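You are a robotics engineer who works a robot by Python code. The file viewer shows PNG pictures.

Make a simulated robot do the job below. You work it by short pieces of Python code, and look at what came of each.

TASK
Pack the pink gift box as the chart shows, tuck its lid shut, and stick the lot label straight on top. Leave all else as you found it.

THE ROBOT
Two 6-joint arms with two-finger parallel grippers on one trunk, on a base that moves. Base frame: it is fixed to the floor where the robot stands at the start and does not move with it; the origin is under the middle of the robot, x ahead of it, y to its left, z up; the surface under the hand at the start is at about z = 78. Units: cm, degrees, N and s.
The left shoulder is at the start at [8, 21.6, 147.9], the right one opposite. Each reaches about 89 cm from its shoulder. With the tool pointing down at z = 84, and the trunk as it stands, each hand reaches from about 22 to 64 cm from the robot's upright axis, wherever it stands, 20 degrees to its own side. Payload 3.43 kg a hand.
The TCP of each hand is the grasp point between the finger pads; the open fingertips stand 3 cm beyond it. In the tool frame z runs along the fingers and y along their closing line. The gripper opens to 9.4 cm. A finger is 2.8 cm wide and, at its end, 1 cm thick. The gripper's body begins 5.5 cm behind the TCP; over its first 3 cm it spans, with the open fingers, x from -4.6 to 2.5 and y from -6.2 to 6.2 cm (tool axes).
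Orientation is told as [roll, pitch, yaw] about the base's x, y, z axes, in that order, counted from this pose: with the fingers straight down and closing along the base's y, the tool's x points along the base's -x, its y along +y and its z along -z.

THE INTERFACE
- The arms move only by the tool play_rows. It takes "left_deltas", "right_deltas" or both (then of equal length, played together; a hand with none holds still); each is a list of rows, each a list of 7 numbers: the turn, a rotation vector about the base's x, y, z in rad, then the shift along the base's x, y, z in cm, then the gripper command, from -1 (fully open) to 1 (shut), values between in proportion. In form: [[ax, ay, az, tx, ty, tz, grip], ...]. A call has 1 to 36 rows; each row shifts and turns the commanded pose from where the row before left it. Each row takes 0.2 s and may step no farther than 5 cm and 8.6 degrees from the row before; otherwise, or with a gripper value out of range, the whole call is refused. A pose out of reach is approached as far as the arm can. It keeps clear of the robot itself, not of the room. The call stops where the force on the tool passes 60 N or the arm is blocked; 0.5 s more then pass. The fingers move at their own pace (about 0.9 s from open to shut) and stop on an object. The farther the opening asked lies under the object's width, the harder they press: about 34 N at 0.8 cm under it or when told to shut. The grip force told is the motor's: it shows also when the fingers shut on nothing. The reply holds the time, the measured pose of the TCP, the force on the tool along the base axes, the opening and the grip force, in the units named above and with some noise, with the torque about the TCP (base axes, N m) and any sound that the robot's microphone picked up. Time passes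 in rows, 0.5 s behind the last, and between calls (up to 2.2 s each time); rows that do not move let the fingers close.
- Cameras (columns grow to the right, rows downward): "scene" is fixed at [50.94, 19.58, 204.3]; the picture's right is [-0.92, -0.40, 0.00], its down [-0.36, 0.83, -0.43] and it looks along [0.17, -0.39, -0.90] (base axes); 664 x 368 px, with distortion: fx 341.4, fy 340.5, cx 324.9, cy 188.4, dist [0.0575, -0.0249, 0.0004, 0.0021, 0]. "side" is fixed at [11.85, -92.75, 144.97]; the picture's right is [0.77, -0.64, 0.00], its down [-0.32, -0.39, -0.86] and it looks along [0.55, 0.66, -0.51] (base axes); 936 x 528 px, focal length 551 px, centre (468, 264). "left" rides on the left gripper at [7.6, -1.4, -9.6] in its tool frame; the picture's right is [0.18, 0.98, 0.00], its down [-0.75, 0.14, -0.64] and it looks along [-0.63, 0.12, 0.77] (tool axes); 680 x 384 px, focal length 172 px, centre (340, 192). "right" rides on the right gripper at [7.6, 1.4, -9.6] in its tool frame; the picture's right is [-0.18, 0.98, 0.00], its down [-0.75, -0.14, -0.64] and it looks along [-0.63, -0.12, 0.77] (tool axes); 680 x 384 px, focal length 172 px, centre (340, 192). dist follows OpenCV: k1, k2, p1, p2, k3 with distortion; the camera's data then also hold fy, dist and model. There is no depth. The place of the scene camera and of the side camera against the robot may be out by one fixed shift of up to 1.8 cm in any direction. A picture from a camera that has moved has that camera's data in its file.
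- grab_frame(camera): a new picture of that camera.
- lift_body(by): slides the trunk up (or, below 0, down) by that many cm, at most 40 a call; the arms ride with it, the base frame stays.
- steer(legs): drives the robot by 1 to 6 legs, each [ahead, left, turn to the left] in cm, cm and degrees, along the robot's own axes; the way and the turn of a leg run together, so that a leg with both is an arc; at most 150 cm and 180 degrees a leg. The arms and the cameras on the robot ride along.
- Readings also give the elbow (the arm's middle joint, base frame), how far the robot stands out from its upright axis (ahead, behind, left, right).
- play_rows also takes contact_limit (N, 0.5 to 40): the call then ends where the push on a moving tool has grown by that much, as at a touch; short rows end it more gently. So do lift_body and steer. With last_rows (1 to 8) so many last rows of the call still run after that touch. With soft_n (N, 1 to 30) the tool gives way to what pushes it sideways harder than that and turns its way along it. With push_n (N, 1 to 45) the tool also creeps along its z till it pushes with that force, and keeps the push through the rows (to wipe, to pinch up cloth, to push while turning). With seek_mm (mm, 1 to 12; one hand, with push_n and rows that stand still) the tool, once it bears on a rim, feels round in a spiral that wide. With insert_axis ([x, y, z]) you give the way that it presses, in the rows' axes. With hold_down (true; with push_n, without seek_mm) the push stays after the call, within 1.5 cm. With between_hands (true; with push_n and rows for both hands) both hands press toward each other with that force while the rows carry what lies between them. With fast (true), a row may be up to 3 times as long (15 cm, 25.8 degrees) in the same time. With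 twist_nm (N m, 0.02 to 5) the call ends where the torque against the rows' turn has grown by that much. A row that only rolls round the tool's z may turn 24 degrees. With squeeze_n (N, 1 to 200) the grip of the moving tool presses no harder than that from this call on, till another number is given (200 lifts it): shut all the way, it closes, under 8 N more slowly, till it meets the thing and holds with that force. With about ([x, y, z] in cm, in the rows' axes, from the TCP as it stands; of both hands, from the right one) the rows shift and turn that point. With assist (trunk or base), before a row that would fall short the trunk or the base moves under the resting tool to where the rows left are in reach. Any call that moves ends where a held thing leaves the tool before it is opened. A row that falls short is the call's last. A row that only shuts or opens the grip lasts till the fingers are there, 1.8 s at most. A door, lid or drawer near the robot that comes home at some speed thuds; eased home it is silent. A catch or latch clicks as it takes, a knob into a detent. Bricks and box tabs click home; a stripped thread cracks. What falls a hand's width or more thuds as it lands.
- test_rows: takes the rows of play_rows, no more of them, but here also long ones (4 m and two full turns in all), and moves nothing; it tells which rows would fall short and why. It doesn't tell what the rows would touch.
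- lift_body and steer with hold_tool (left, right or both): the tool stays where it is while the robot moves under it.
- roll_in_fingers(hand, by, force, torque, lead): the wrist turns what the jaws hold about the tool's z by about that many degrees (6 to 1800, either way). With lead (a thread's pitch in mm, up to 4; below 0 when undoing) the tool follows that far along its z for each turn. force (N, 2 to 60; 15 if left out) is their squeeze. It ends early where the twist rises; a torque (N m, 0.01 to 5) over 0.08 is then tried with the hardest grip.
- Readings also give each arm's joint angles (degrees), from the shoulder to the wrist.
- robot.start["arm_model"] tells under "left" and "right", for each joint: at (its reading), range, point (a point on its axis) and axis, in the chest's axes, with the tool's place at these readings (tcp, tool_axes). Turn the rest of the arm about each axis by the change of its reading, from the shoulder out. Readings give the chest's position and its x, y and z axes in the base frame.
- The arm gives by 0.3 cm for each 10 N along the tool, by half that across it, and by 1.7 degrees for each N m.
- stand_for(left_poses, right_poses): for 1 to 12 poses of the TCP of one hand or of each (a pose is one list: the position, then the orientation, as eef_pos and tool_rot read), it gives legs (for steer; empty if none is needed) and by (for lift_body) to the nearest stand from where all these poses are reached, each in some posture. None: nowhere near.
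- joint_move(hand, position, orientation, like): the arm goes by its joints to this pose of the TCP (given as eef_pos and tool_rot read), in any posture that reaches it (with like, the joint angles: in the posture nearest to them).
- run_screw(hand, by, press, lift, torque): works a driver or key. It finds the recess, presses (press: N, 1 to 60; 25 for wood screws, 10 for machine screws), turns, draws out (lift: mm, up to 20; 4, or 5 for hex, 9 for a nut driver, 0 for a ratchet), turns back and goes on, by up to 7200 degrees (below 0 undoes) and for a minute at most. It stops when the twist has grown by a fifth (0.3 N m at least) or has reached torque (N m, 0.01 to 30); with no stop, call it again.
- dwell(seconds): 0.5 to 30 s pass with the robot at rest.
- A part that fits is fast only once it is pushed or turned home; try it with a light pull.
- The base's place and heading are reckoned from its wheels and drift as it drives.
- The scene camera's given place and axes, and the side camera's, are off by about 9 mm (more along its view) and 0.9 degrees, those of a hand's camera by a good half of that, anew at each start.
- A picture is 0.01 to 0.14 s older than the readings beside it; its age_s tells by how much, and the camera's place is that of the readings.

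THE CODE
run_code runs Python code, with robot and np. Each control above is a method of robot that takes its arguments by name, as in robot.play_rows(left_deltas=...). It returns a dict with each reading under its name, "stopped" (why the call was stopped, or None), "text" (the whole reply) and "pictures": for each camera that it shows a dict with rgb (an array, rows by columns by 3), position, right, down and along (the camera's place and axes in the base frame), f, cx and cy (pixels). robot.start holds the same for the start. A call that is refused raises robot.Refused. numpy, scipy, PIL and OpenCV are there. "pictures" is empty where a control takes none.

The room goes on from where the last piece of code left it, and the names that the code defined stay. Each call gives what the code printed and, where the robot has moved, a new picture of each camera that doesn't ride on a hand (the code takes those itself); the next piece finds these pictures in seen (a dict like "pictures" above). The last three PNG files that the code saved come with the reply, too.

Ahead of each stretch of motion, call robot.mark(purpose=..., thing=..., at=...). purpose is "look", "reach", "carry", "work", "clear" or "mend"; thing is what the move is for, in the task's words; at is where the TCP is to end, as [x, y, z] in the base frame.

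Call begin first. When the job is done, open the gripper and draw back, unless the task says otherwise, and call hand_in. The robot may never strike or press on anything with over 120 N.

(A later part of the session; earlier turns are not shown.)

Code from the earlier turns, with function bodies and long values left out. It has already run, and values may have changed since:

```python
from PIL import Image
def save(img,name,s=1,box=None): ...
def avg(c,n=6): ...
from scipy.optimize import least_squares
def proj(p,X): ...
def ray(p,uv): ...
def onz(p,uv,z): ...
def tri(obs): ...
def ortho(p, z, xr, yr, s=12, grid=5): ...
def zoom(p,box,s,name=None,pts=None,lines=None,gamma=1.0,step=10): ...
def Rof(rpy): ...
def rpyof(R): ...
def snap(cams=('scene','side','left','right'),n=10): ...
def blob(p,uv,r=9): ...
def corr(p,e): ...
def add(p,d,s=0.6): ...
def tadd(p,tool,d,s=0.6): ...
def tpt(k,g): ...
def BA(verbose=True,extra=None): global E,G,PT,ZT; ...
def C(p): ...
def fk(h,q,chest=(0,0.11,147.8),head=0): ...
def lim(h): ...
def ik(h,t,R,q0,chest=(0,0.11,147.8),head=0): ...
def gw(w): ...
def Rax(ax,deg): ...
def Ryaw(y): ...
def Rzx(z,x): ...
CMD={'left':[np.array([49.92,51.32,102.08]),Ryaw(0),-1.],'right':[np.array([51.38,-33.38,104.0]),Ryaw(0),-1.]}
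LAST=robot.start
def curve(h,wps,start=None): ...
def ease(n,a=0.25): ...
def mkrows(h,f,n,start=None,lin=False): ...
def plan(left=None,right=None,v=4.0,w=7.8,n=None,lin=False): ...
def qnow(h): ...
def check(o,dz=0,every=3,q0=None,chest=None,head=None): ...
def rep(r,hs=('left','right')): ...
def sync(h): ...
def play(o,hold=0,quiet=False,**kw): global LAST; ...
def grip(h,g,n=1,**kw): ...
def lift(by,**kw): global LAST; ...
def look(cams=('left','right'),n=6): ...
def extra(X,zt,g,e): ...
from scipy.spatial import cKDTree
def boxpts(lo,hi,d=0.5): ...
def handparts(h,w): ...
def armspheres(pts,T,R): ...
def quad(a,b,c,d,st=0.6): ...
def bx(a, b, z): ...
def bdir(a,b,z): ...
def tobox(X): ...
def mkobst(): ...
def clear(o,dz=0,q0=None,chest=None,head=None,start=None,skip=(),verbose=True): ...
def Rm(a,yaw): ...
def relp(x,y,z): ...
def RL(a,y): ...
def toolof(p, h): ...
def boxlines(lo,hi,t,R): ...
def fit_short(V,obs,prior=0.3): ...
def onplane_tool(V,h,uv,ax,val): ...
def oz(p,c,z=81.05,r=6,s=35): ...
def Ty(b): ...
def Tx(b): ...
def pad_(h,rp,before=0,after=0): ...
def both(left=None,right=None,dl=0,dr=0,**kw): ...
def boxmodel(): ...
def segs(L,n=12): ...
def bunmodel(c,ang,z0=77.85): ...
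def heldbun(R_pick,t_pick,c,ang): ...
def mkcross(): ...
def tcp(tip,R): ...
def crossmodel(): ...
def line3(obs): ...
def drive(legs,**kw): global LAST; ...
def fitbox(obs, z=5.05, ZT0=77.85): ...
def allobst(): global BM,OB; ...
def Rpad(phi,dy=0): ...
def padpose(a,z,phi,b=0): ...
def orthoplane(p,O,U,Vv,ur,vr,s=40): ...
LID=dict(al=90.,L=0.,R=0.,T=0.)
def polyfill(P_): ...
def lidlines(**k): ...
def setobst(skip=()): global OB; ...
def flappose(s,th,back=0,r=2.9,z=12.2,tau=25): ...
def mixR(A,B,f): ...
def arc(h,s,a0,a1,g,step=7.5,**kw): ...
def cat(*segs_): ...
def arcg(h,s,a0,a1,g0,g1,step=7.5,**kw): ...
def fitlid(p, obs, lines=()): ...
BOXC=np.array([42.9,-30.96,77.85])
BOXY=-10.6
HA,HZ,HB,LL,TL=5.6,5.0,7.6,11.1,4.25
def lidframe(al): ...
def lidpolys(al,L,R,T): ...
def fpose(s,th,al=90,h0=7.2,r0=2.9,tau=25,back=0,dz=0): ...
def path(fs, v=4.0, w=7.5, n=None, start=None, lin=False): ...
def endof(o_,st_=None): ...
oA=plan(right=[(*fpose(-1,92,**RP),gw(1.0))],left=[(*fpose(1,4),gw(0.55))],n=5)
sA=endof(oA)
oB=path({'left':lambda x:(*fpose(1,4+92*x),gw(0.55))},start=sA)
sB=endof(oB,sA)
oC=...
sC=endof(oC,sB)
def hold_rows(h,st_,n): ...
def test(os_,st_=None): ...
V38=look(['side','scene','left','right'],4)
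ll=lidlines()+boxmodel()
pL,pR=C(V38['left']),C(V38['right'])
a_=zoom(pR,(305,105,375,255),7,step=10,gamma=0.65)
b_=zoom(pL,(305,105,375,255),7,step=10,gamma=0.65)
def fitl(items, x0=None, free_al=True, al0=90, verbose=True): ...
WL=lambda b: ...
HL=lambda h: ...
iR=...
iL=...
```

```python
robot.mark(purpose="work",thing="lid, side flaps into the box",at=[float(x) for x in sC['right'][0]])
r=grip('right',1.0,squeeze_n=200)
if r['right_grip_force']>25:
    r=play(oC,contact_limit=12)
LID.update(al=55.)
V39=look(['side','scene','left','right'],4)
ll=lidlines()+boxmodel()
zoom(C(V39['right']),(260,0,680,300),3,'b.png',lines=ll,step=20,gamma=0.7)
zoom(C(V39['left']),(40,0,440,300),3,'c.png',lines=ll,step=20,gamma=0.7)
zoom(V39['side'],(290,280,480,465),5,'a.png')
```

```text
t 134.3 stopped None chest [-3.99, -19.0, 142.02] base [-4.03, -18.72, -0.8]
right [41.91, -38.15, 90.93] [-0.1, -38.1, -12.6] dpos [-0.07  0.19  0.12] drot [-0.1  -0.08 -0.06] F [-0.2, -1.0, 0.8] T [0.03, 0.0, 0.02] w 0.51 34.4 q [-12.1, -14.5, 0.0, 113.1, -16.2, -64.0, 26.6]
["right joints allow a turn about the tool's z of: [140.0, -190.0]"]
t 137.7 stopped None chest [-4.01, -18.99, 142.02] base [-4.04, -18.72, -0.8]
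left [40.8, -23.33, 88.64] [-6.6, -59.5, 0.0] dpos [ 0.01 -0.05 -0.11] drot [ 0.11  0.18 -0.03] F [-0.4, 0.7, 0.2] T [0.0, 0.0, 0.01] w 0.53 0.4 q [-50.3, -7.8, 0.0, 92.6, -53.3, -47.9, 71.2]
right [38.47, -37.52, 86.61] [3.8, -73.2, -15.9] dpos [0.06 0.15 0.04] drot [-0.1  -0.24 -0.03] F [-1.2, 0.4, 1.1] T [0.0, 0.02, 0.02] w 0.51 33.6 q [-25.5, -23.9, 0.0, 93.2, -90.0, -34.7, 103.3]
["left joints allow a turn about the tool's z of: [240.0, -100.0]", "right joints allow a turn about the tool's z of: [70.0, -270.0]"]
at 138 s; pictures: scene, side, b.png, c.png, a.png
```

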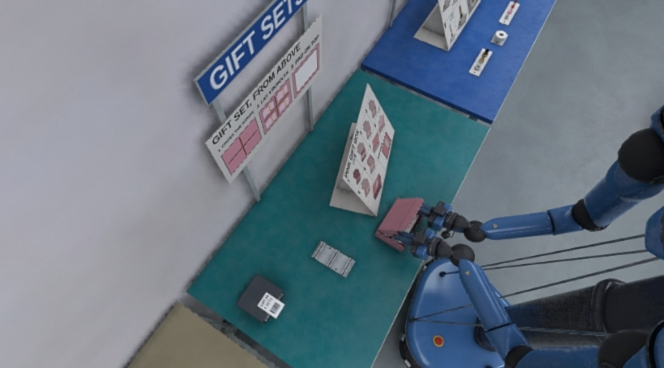

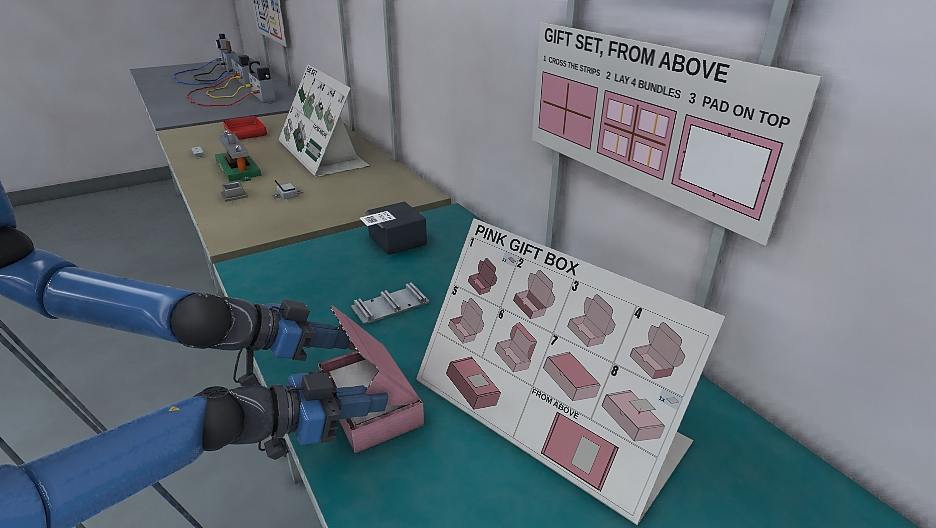

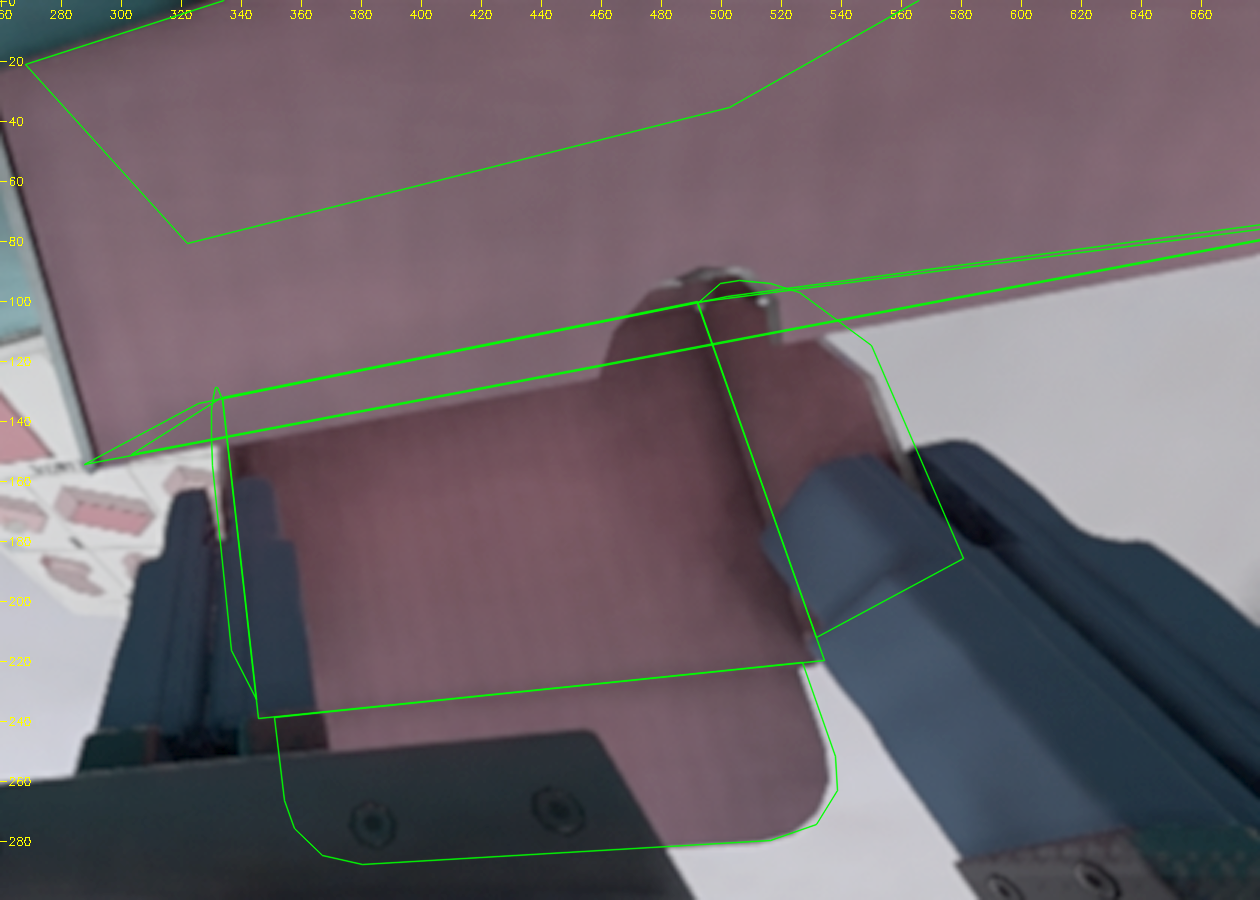

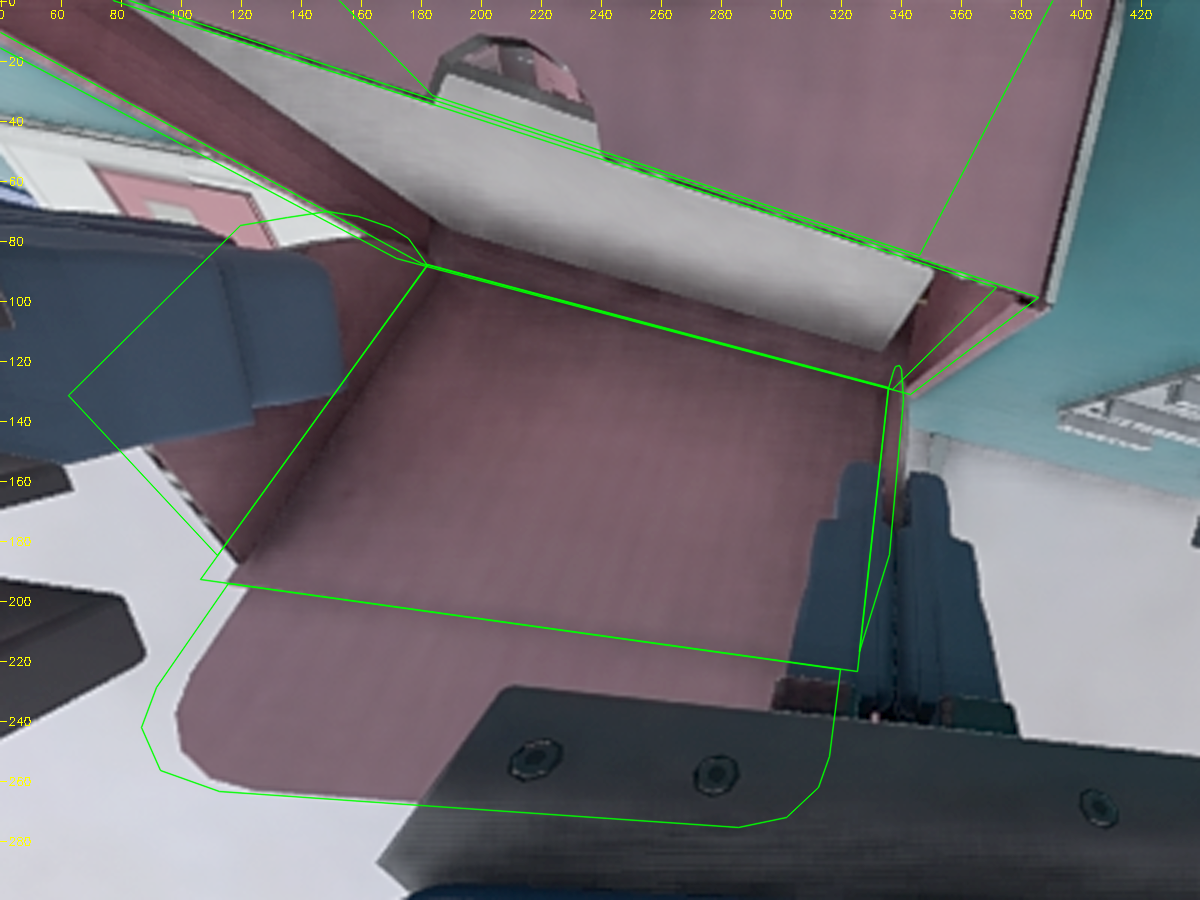

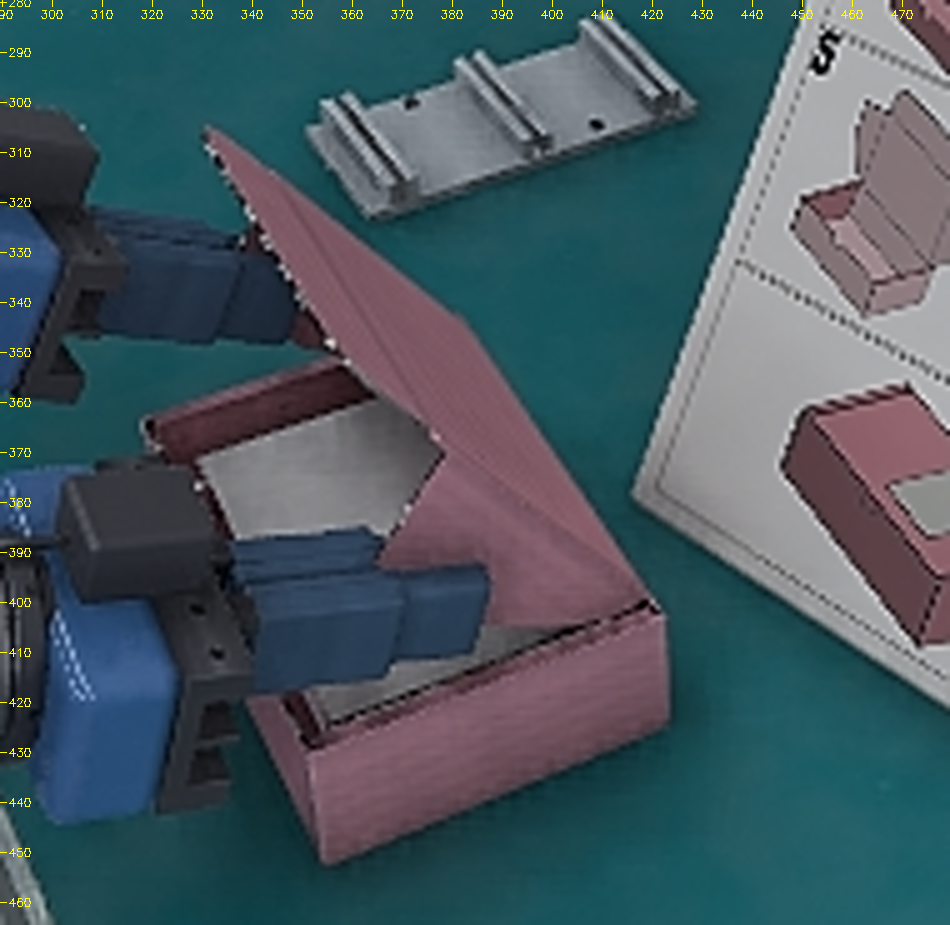

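```python
pL,pR=C(V39['left']),C(V39['right'])
zoom(pL,(300,75,400,190),9,'a.png',step=10,gamma=0.55)
zoom(pL,(110,40,230,130),8,'b.png',step=10,gamma=0.55)
def oldcam(p):
    p=dict(C(p)); p['position']=p['position']+[0.12,-0.33,0]; return p
pS=oldcam(V39['side'])
zoom(pS,(310,295,440,460),7,'c.png',lines=lidlines()+boxmodel(),gamma=0.8)
```

```text
at 138 s; pictures: a.png, b.png, c.png
```

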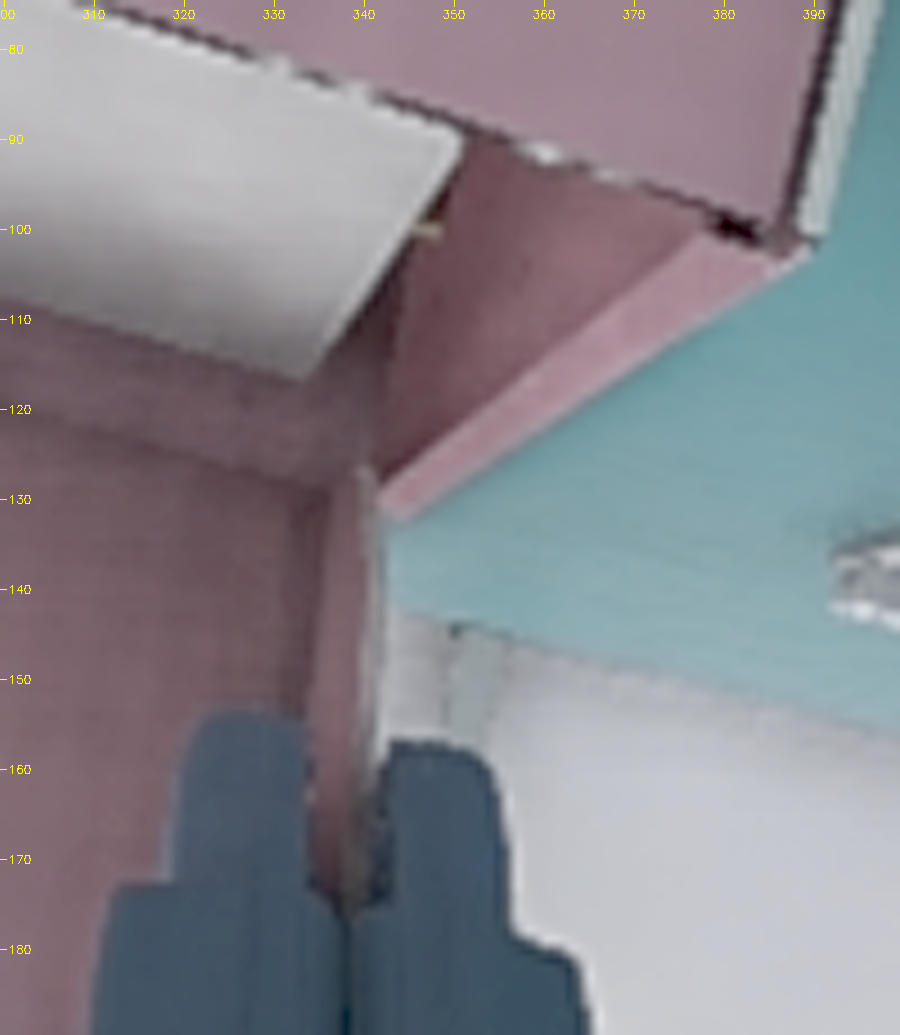

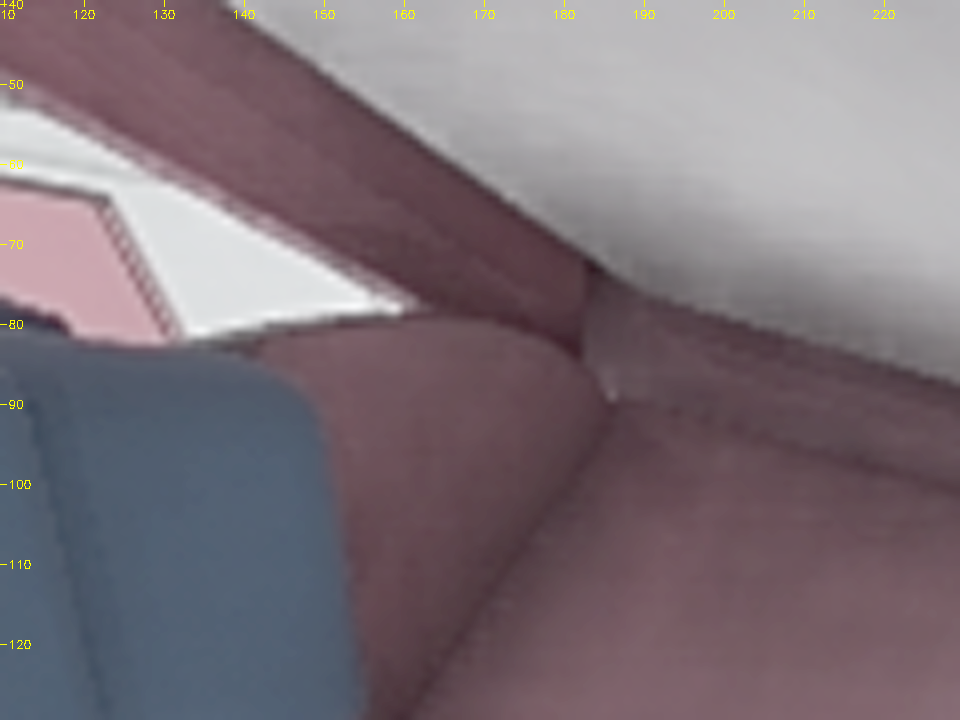

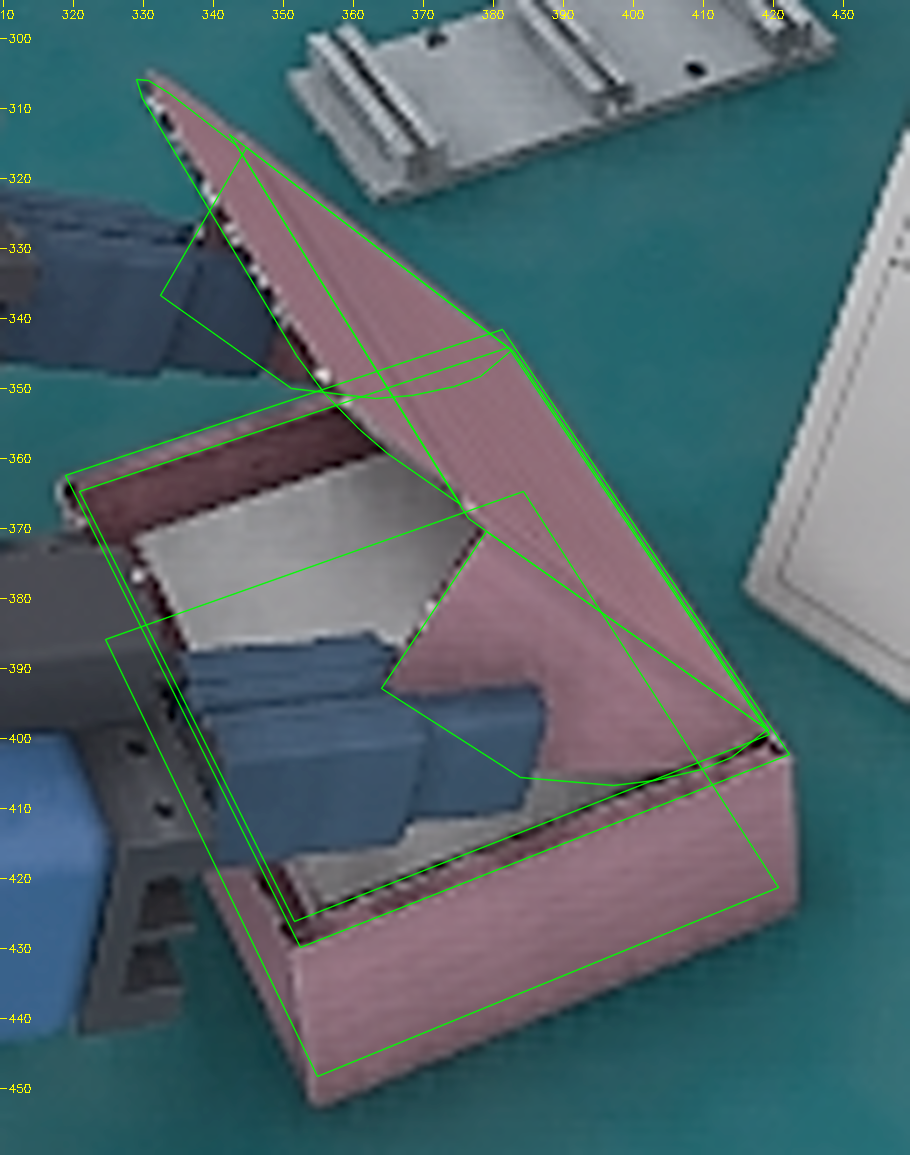

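```python
LID.update(al=55.5,L=88.,R=90.,T=0.); setobst()
def Rel(e,yaw=0): # pointing rearward and down by e, camera toward the robot
    z=bdir(np.cos(np.radians(e)),0,-np.sin(np.radians(e))); x=bdir(-np.sin(np.radians(e)),0,-np.cos(np.radians(e)))
    return Rax([0,0,1],yaw+1e-9)@Rzx(z,x)
def tuckpose(al,T,rc,e=65,b=0.3,gap=0.0):
    H,u,n,w=lidframe(al); d=u*np.cos(np.radians(T))+n*np.sin(np.radians(T)); m=u*np.sin(np.radians(T))-n*np.cos(np.radians(T))
    R=Rel(e); xs=np.linspace(-1.4,1.4,57); zs=np.linspace(0,2.3,47)
    P_=np.vstack([xs[:,None]*R[:,0]]+[s*1.4*R[:,0]-zs[:,None]*R[:,2] for s in(-1,1)]+[s*1.6*R[:,0]-(2.3+zs[:,None]*2)*R[:,2] for s in(-1,1)])
    r_=P_@d+rc; k=(r_>=0)&(r_<=TL); off=0.1+gap-(P_@m)[k].min()
    tip=H+LL*u+b*w+rc*d+off*m
    return tip-3*R[:,2],R
def rcT(T): return np.interp(T,[0,30,60,80,95],[3.0,2.9,3.1,3.5,3.75])
for T in (0,15,30,45,60,70,80,90,95):
    t_,R_=tuckpose(55.5,T,rcT(T)); print(T,tobox(t_+3*R_[:,2]).round(2))
tl,Rl,_=CMD['left']
def tipw(a,b,z,R): return bx(a,b,z)-3*R[:,2]
w1=(tl-1.0*Rl[:,2],Rl,gw(1.2))
w2=(tl-4.2*Rl[:,2]+[0,0,0.4],mixR(Rl,Rel(65),0.1),gw(1.2))
Ra=mixR(Rl,Rel(65),0.45); w3=(tipw(-6.6,5.6,16.0,Ra),Ra,gw(0.6))
Rb=mixR(Rl,Rel(65),0.8); w4=(tipw(-4.6,2.8,19.8,Rb),Rb,gw(0.2))
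w5=(tipw(-1.6,0.8,19.6,Rel(65)),Rel(65),gw(0.2))
w6=(*tuckpose(55.5,0,3.0,gap=0.5),gw(0.2))
oD=plan(left=[w1,w2,w3,w4,w5,w6],v=2.6,w=6)
qD=clear(oD); sD=endof(oD)
clear({'left':(oD['left'][0][:-3],oD['left'][1][:-3])},skip=('lidL',))
oE=path({'left':lambda x:(*tuckpose(55.5,93*x,rcT(93*x),gap=0.5*max(0,1-x*8)),gw(0.2))},start=sD,v=0.9)
qE=clear(oE,q0=qD,start=sD,skip=('lidT',)); sE=endof(oE,sD)
test([oD,oE])
# does the folding tuck flap clear the right hand?
f_,b_=handparts('right',0.3); Xr=np.vstack([f_,b_])@CMD['right'][1].T+CMD['right'][0]
print([(T,round(cKDTree(Xr).query(polyfill(lidpolys(55.5,88,90,T)['T']))[0].min(),2)) for T in (60,80,93,105,115)])
```

```text
0 [-1.17  0.3  17.46]
15 [-2.04  0.3  17.11]
30 [-2.8   0.3  16.46]
45 [-3.47  0.3  15.59]
60 [-3.82  0.3  14.42]
70 [-3.95  0.3  13.59]
80 [-3.92  0.3  12.79]
90 [-3.9   0.3  12.34]
95 [-3.87  0.3  12.11]
13 rows {'left/-dq': (-7.7, 7), 'left/fing/walls': (3.3, 0), 'left/fing/lidpanel': (2.1, 1), 'left/fing/lidL': (0.1, 1), 'left/fing/lidT': (0.6, 12), 'left/body/lidT': (3.1, 0), 'right/-dq': (-0.4, 0), 'Lbody/Rbody': (4.4, 0)} {'left': [-47.0, 13.0, 101.0, -15.0, -93.0, 34.0]}
10 rows {'left/-dq': (-7.7, 7), 'left/fing/walls': (3.3, 0), 'left/fing/lidpanel': (2.1, 1), 'left/fing/lidT': (2.2, 9), 'left/body/lidT': (3.1, 0), 'right/-dq': (-0.4, 0), 'Lbody/Rbody': (4.4, 0)} {'left': [-48.0, 10.0, 108.0, -16.0, -96.0, 33.0]}
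11 rows {'left/-dq': (-1.5, 7), 'left/fing/lidpanel': (4.3, 10), 'right/-dq': (-0.0, 0), 'Lfing/Rfing': (4.8, 10), 'Lfing/Rbody': (2.0, 10), 'Lbody/Rbody': (3.3, 10), 'Lbody/Rarm': (3.0, 10)} {'left': [-50.0, 7.0, 99.0, -16.0, -86.0, 38.0]}
merge 1 every row is in reach
[(60, np.float64(2.37)), (80, np.float64(1.59)), (93, np.float64(1.03)), (105, np.float64(0.67)), (115, np.float64(0.46))]
at 138 s; pictures: scene, side
```

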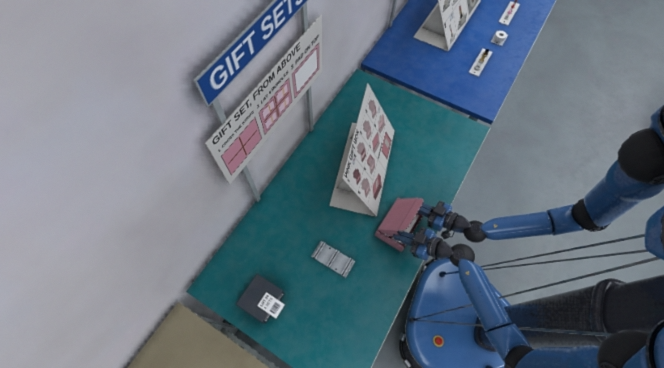

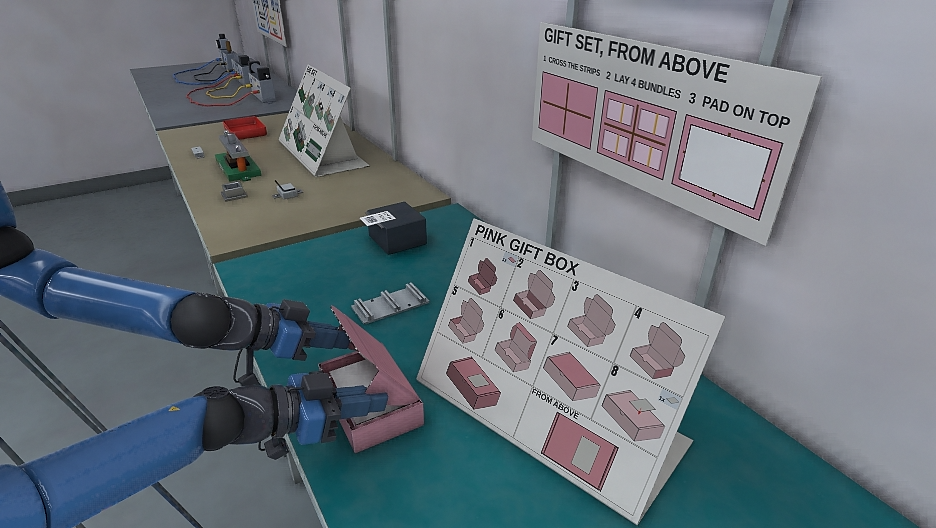

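```python
robot.mark(purpose="reach",thing="tuck flap of the lid",at=[float(x) for x in w6[0]])
r=grip('left',gw(1.2),quiet=True)
oD=plan(left=[w1,w2,w3,w4,w5,w6],v=2.4,w=6)
r=play(oD); rep(LAST,['right'])
V40=look(['side','scene','left','right'],4)
ll=lidlines()+boxmodel()
zoom(C(V40['right']),(260,60,680,330),3,'b.png',lines=ll,step=20,gamma=0.7)
zoom(C(V40['left']),(180,40,500,260),3,'c.png',lines=ll,step=20,gamma=0.7)
zoom(oldcam(V40['side']),(290,260,460,465),5,'a.png',lines=ll)
```

```text
t 141.3 stopped None chest [-4.0, -19.16, 142.06] base [-4.04, -18.72, -0.8]
left [40.96, -30.27, 98.34] [0.2, -25.0, -10.6] dpos [-0.01  0.02  0.03] drot [ 0.18 -0.03  0.08] F [0.0, 0.4, -0.6] T [0.04, 0.0, 0.0] w 0.15 0.0 q [-47.2, 12.5, 0.0, 101.3, -15.1, -93.5, 33.8]
["left joints allow a turn about the tool's z of: [200.0, -130.0]"]
t 141.3 stopped None chest [-4.0, -19.16, 142.06] base [-4.04, -18.72, -0.8]
right [38.5, -37.44, 86.53] [3.8, -73.2, -16.1] dpos [ 0.09  0.23 -0.04] drot [-0.1  -0.23 -0.23] F [-2.1, -0.1, 2.4] T [0.01, -0.02, -0.03] w 0.51 33.9 q [-25.7, -23.8, 0.0, 92.9, -90.3, -35.0, 103.7]
["left joints allow a turn about the tool's z of: [200.0, -130.0]"]
at 141 s; pictures: scene, side, b.png, c.png, a.png
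```

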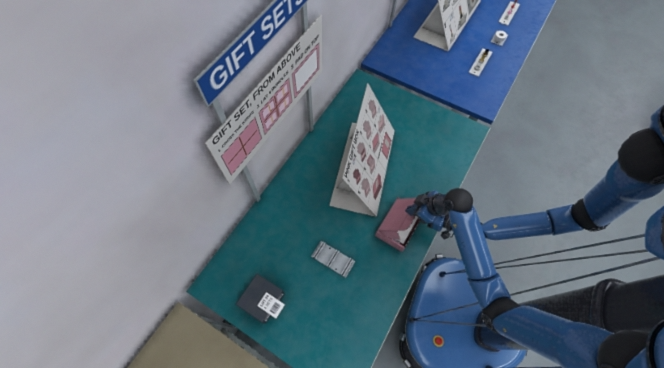

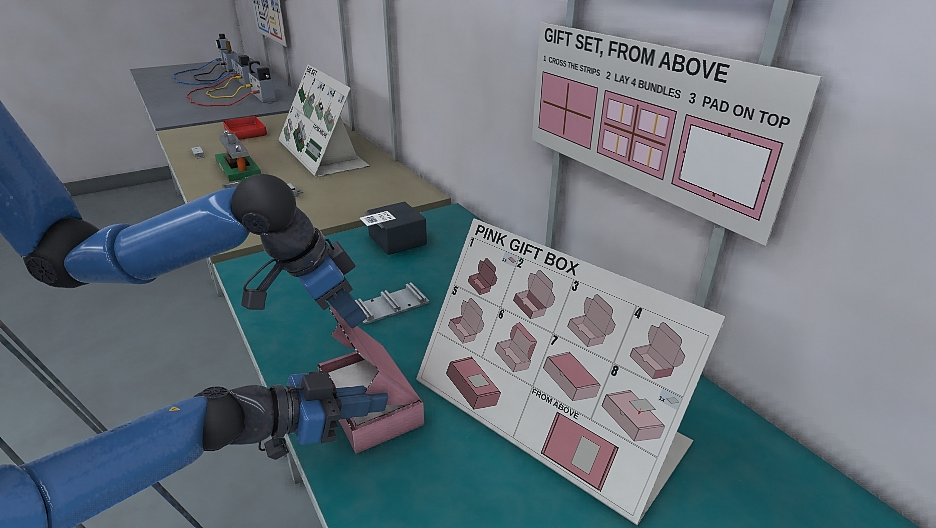

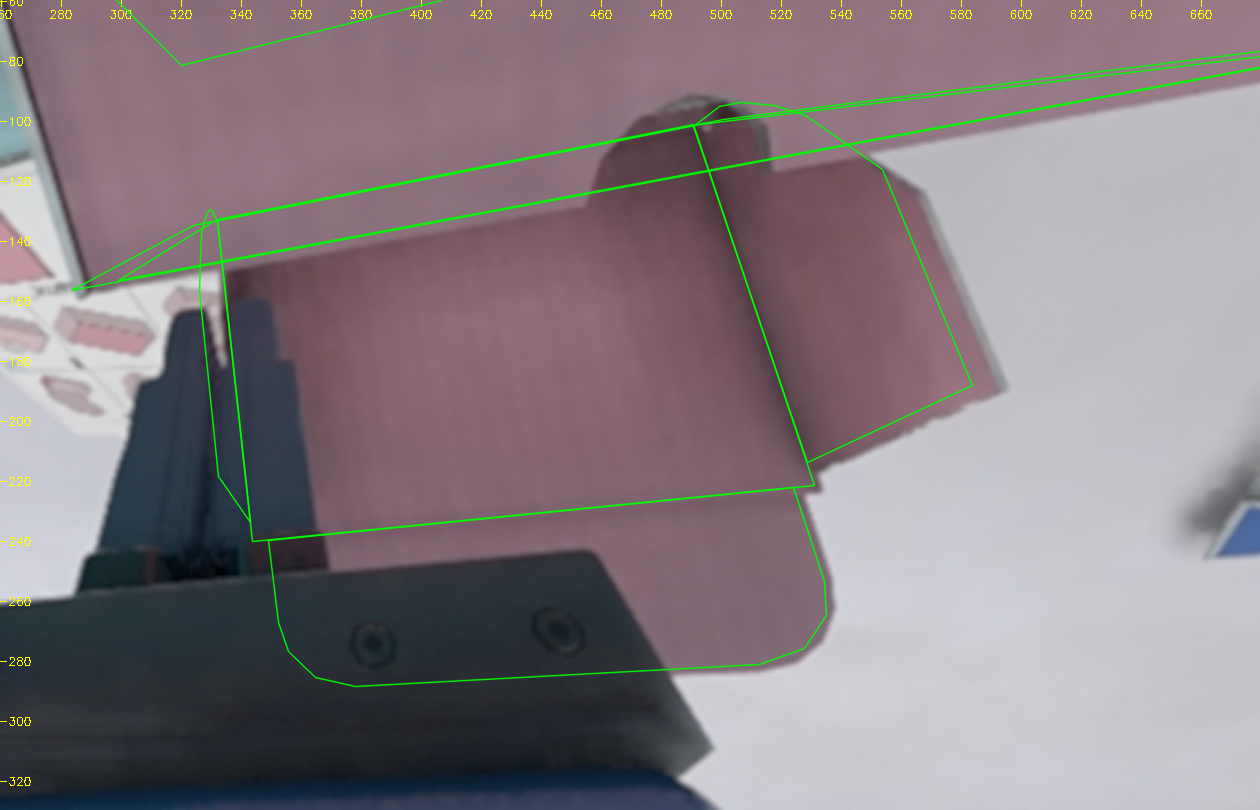

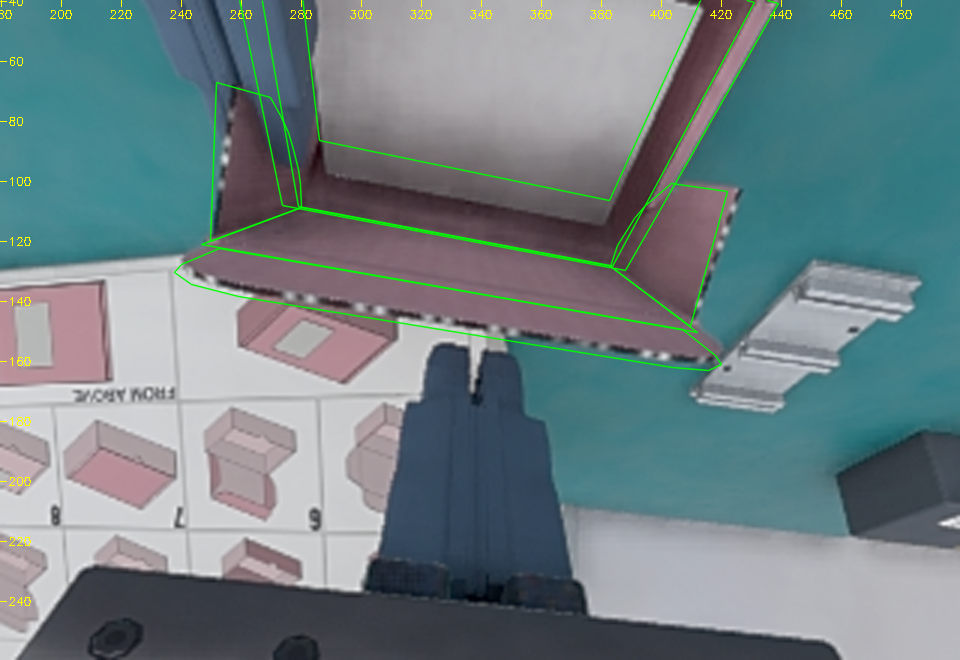

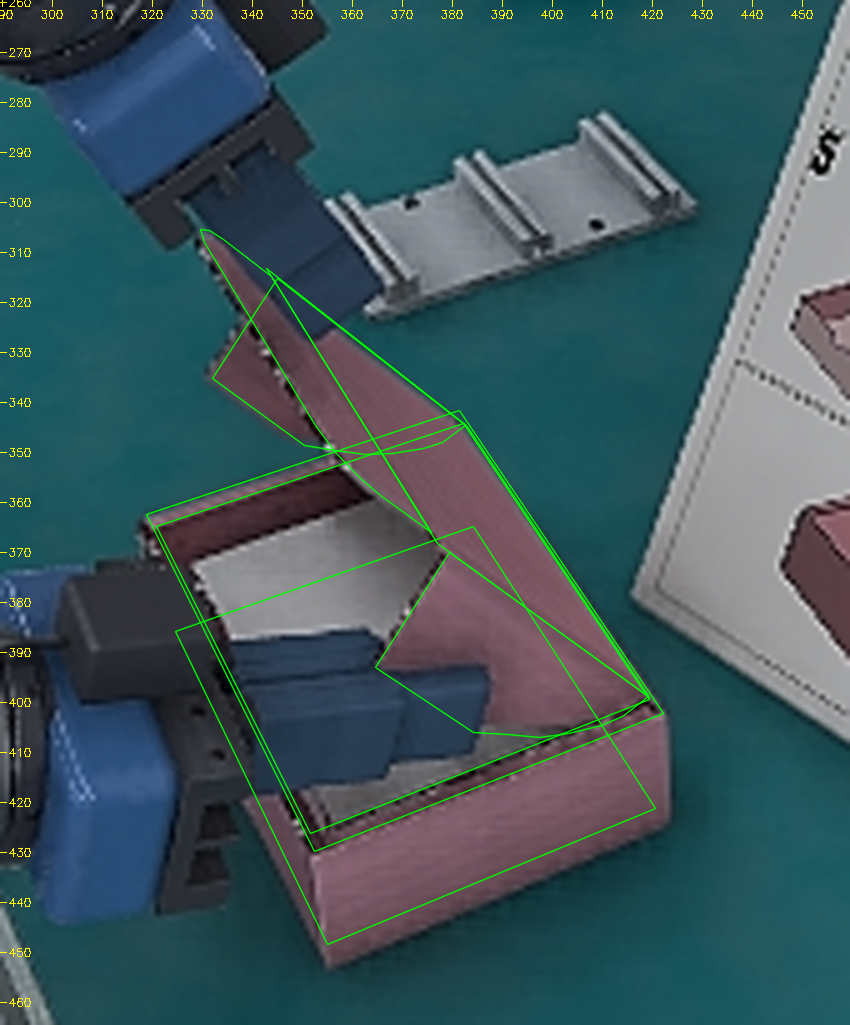

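```python
LID.update(al=55.,L=85.)
oE=path({'left':lambda x:(*tuckpose(55,93*x,rcT(93*x),gap=0.6*max(0,1-x*8)),gw(0.2))},v=0.9)
robot.mark(purpose="work",thing="tuck flap of the lid",at=[float(x) for x in oE['left'][1][-1][0]])
r=play(oE,hold=3); rep(LAST,['right'])
LID.update(T=93.)
V41=look(['side','scene','left','right'],4)
ll=lidlines()+boxmodel()
zoom(C(V41['right']),(260,60,680,330),3,'b.png',lines=ll,step=20,gamma=0.7)
zoom(C(V41['left']),(180,0,500,260),3,'c.png',lines=ll,step=20,gamma=0.7)
zoom(oldcam(V41['side']),(290,280,460,465),5,'a.png',lines=ll)
```

```text
t 144.2 stopped None chest [-3.98, -19.16, 142.06] base [-4.04, -18.72, -0.8]
left [37.64, -29.59, 92.81] [0.2, -25.2, -10.6] dpos [-0.19  0.12  0.11] drot [ 0.14 -0.23  0.08] F [-0.7, 0.8, 4.0] T [0.0, -0.08, -0.02] w 0.15 0.5 q [-50.3, 6.5, 0.0, 99.1, -16.3, -86.1, 38.8]
["left joints allow a turn about the tool's z of: [210.0, -130.0]"]
t 144.2 stopped None chest [-3.98, -19.16, 142.06] base [-4.04, -18.72, -0.8]
right [38.47, -37.42, 86.6] [3.8, -72.9, -15.9] dpos [0.06 0.25 0.03] drot [-0.02  0.05 -0.03] F [0.2, 0.0, 0.4] T [0.03, 0.06, 0.01] w 0.51 34.0 q [-25.5, -23.7, 0.0, 92.9, -90.0, -34.8, 103.4]
["left joints allow a turn about the tool's z of: [210.0, -130.0]"]
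at 144 s; pictures: scene, side, b.png, c.png, a.png
```

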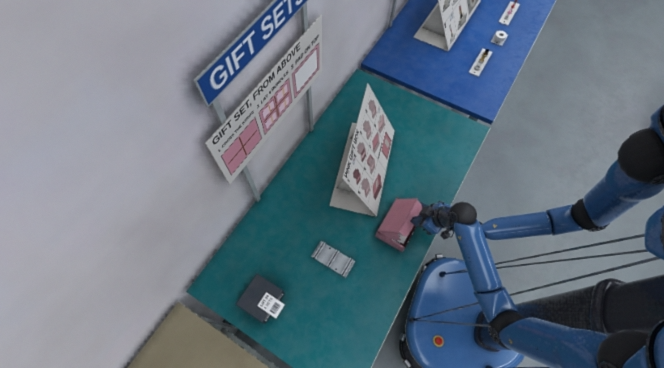

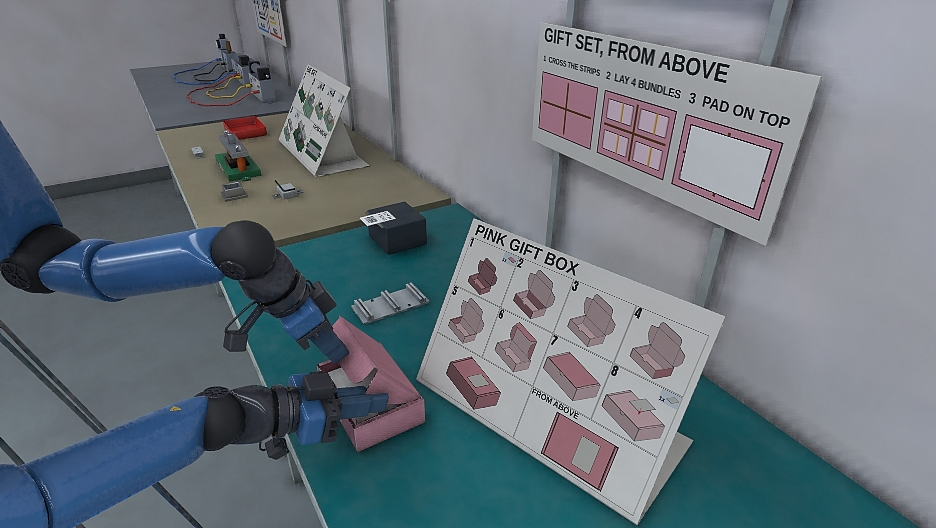

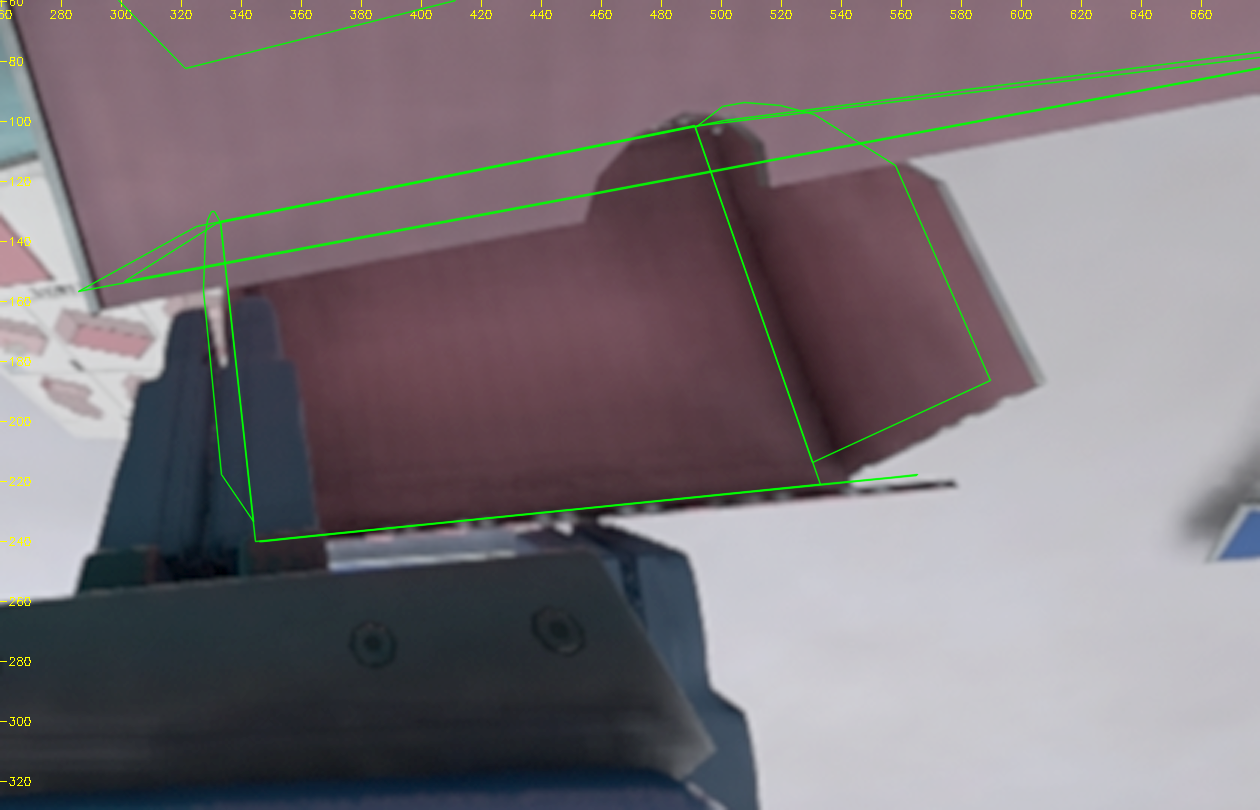

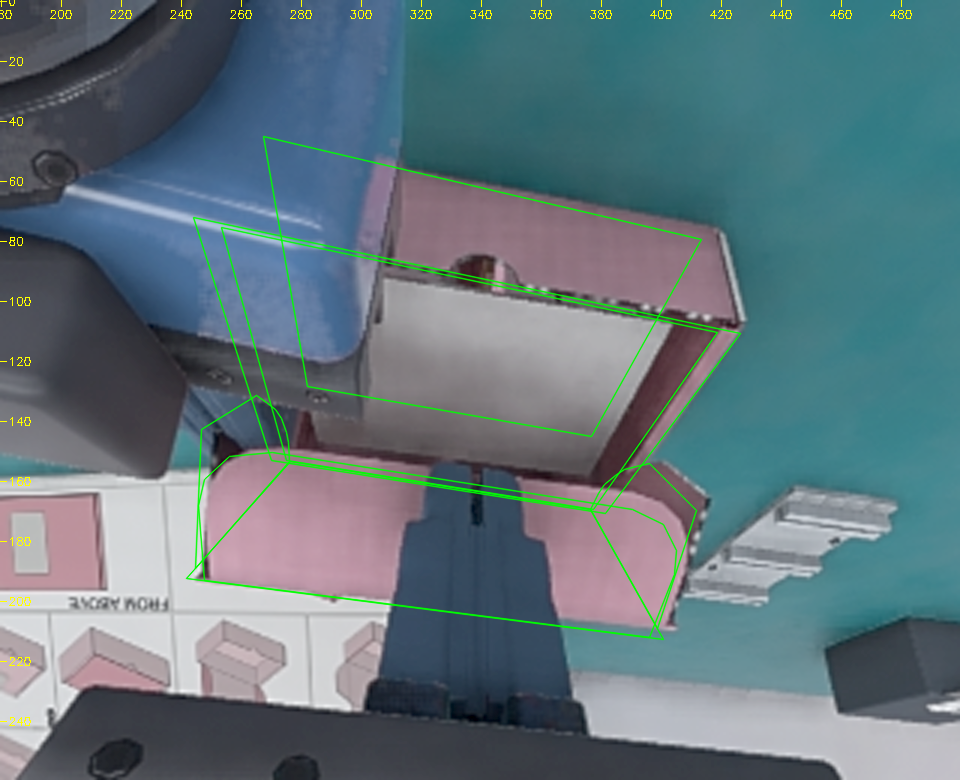

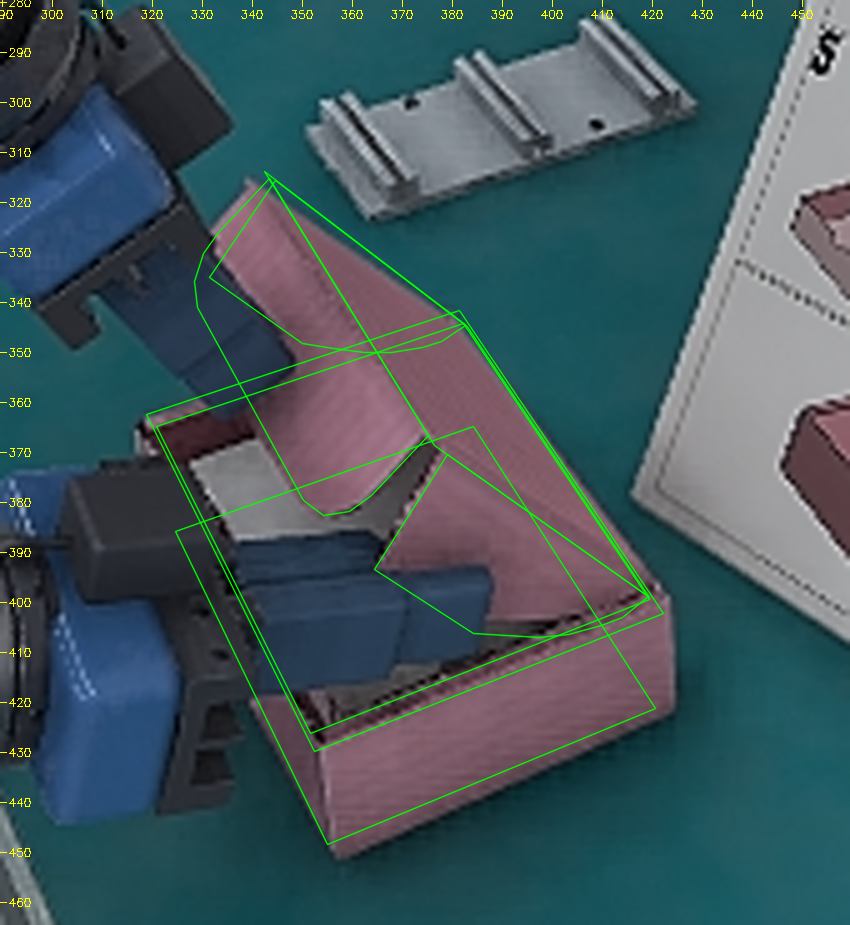

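```python
robot.mark(purpose="clear",thing="right side flap of the lid",at=[float(x) for x in CMD['right'][0]])
r=grip('right',gw(1.3),n=2); rep(LAST,['left'])
V42=look(['side','scene','left','right'],4)
ll=lidlines()+boxmodel()
zoom(C(V42['right']),(260,60,680,330),3,'b.png',lines=ll,step=20,gamma=0.7)
zoom(C(V42['left']),(220,40,460,230),4,'c.png',lines=ll,step=20,gamma=0.7)
zoom(oldcam(V42['side']),(310,300,440,460),6,'a.png',lines=ll)
```

```text
t 145.2 stopped None chest [-4.02, -19.14, 142.06] base [-4.04, -18.72, -0.8]
right [38.52, -37.52, 86.68] [4.0, -73.0, -15.8] dpos [0.11 0.15 0.11] drot [ 0.01 -0.06  0.26] F [0.2, -0.1, 1.3] T [0.01, 0.02, 0.0] w 1.29 0.1 q [-25.5, -23.7, 0.0, 93.1, -89.8, -34.8, 103.2]
["right joints allow a turn about the tool's z of: [70.0, -270.0]"]
t 145.2 stopped None chest [-4.02, -19.14, 142.06] base [-4.04, -18.72, -0.8]
left [37.62, -29.73, 92.75] [0.2, -25.2, -10.5] dpos [-0.21 -0.02  0.05] drot [ 0.14 -0.23  0.18] F [-2.2, 1.1, 1.8] T [0.03, -0.02, 0.0] w 0.15 0.0 q [-50.2, 6.6, 0.0, 98.8, -16.2, -86.0, 38.8]
["right joints allow a turn about the tool's z of: [70.0, -270.0]"]
at 145 s; pictures: scene, side, b.png, c.png, a.png
```

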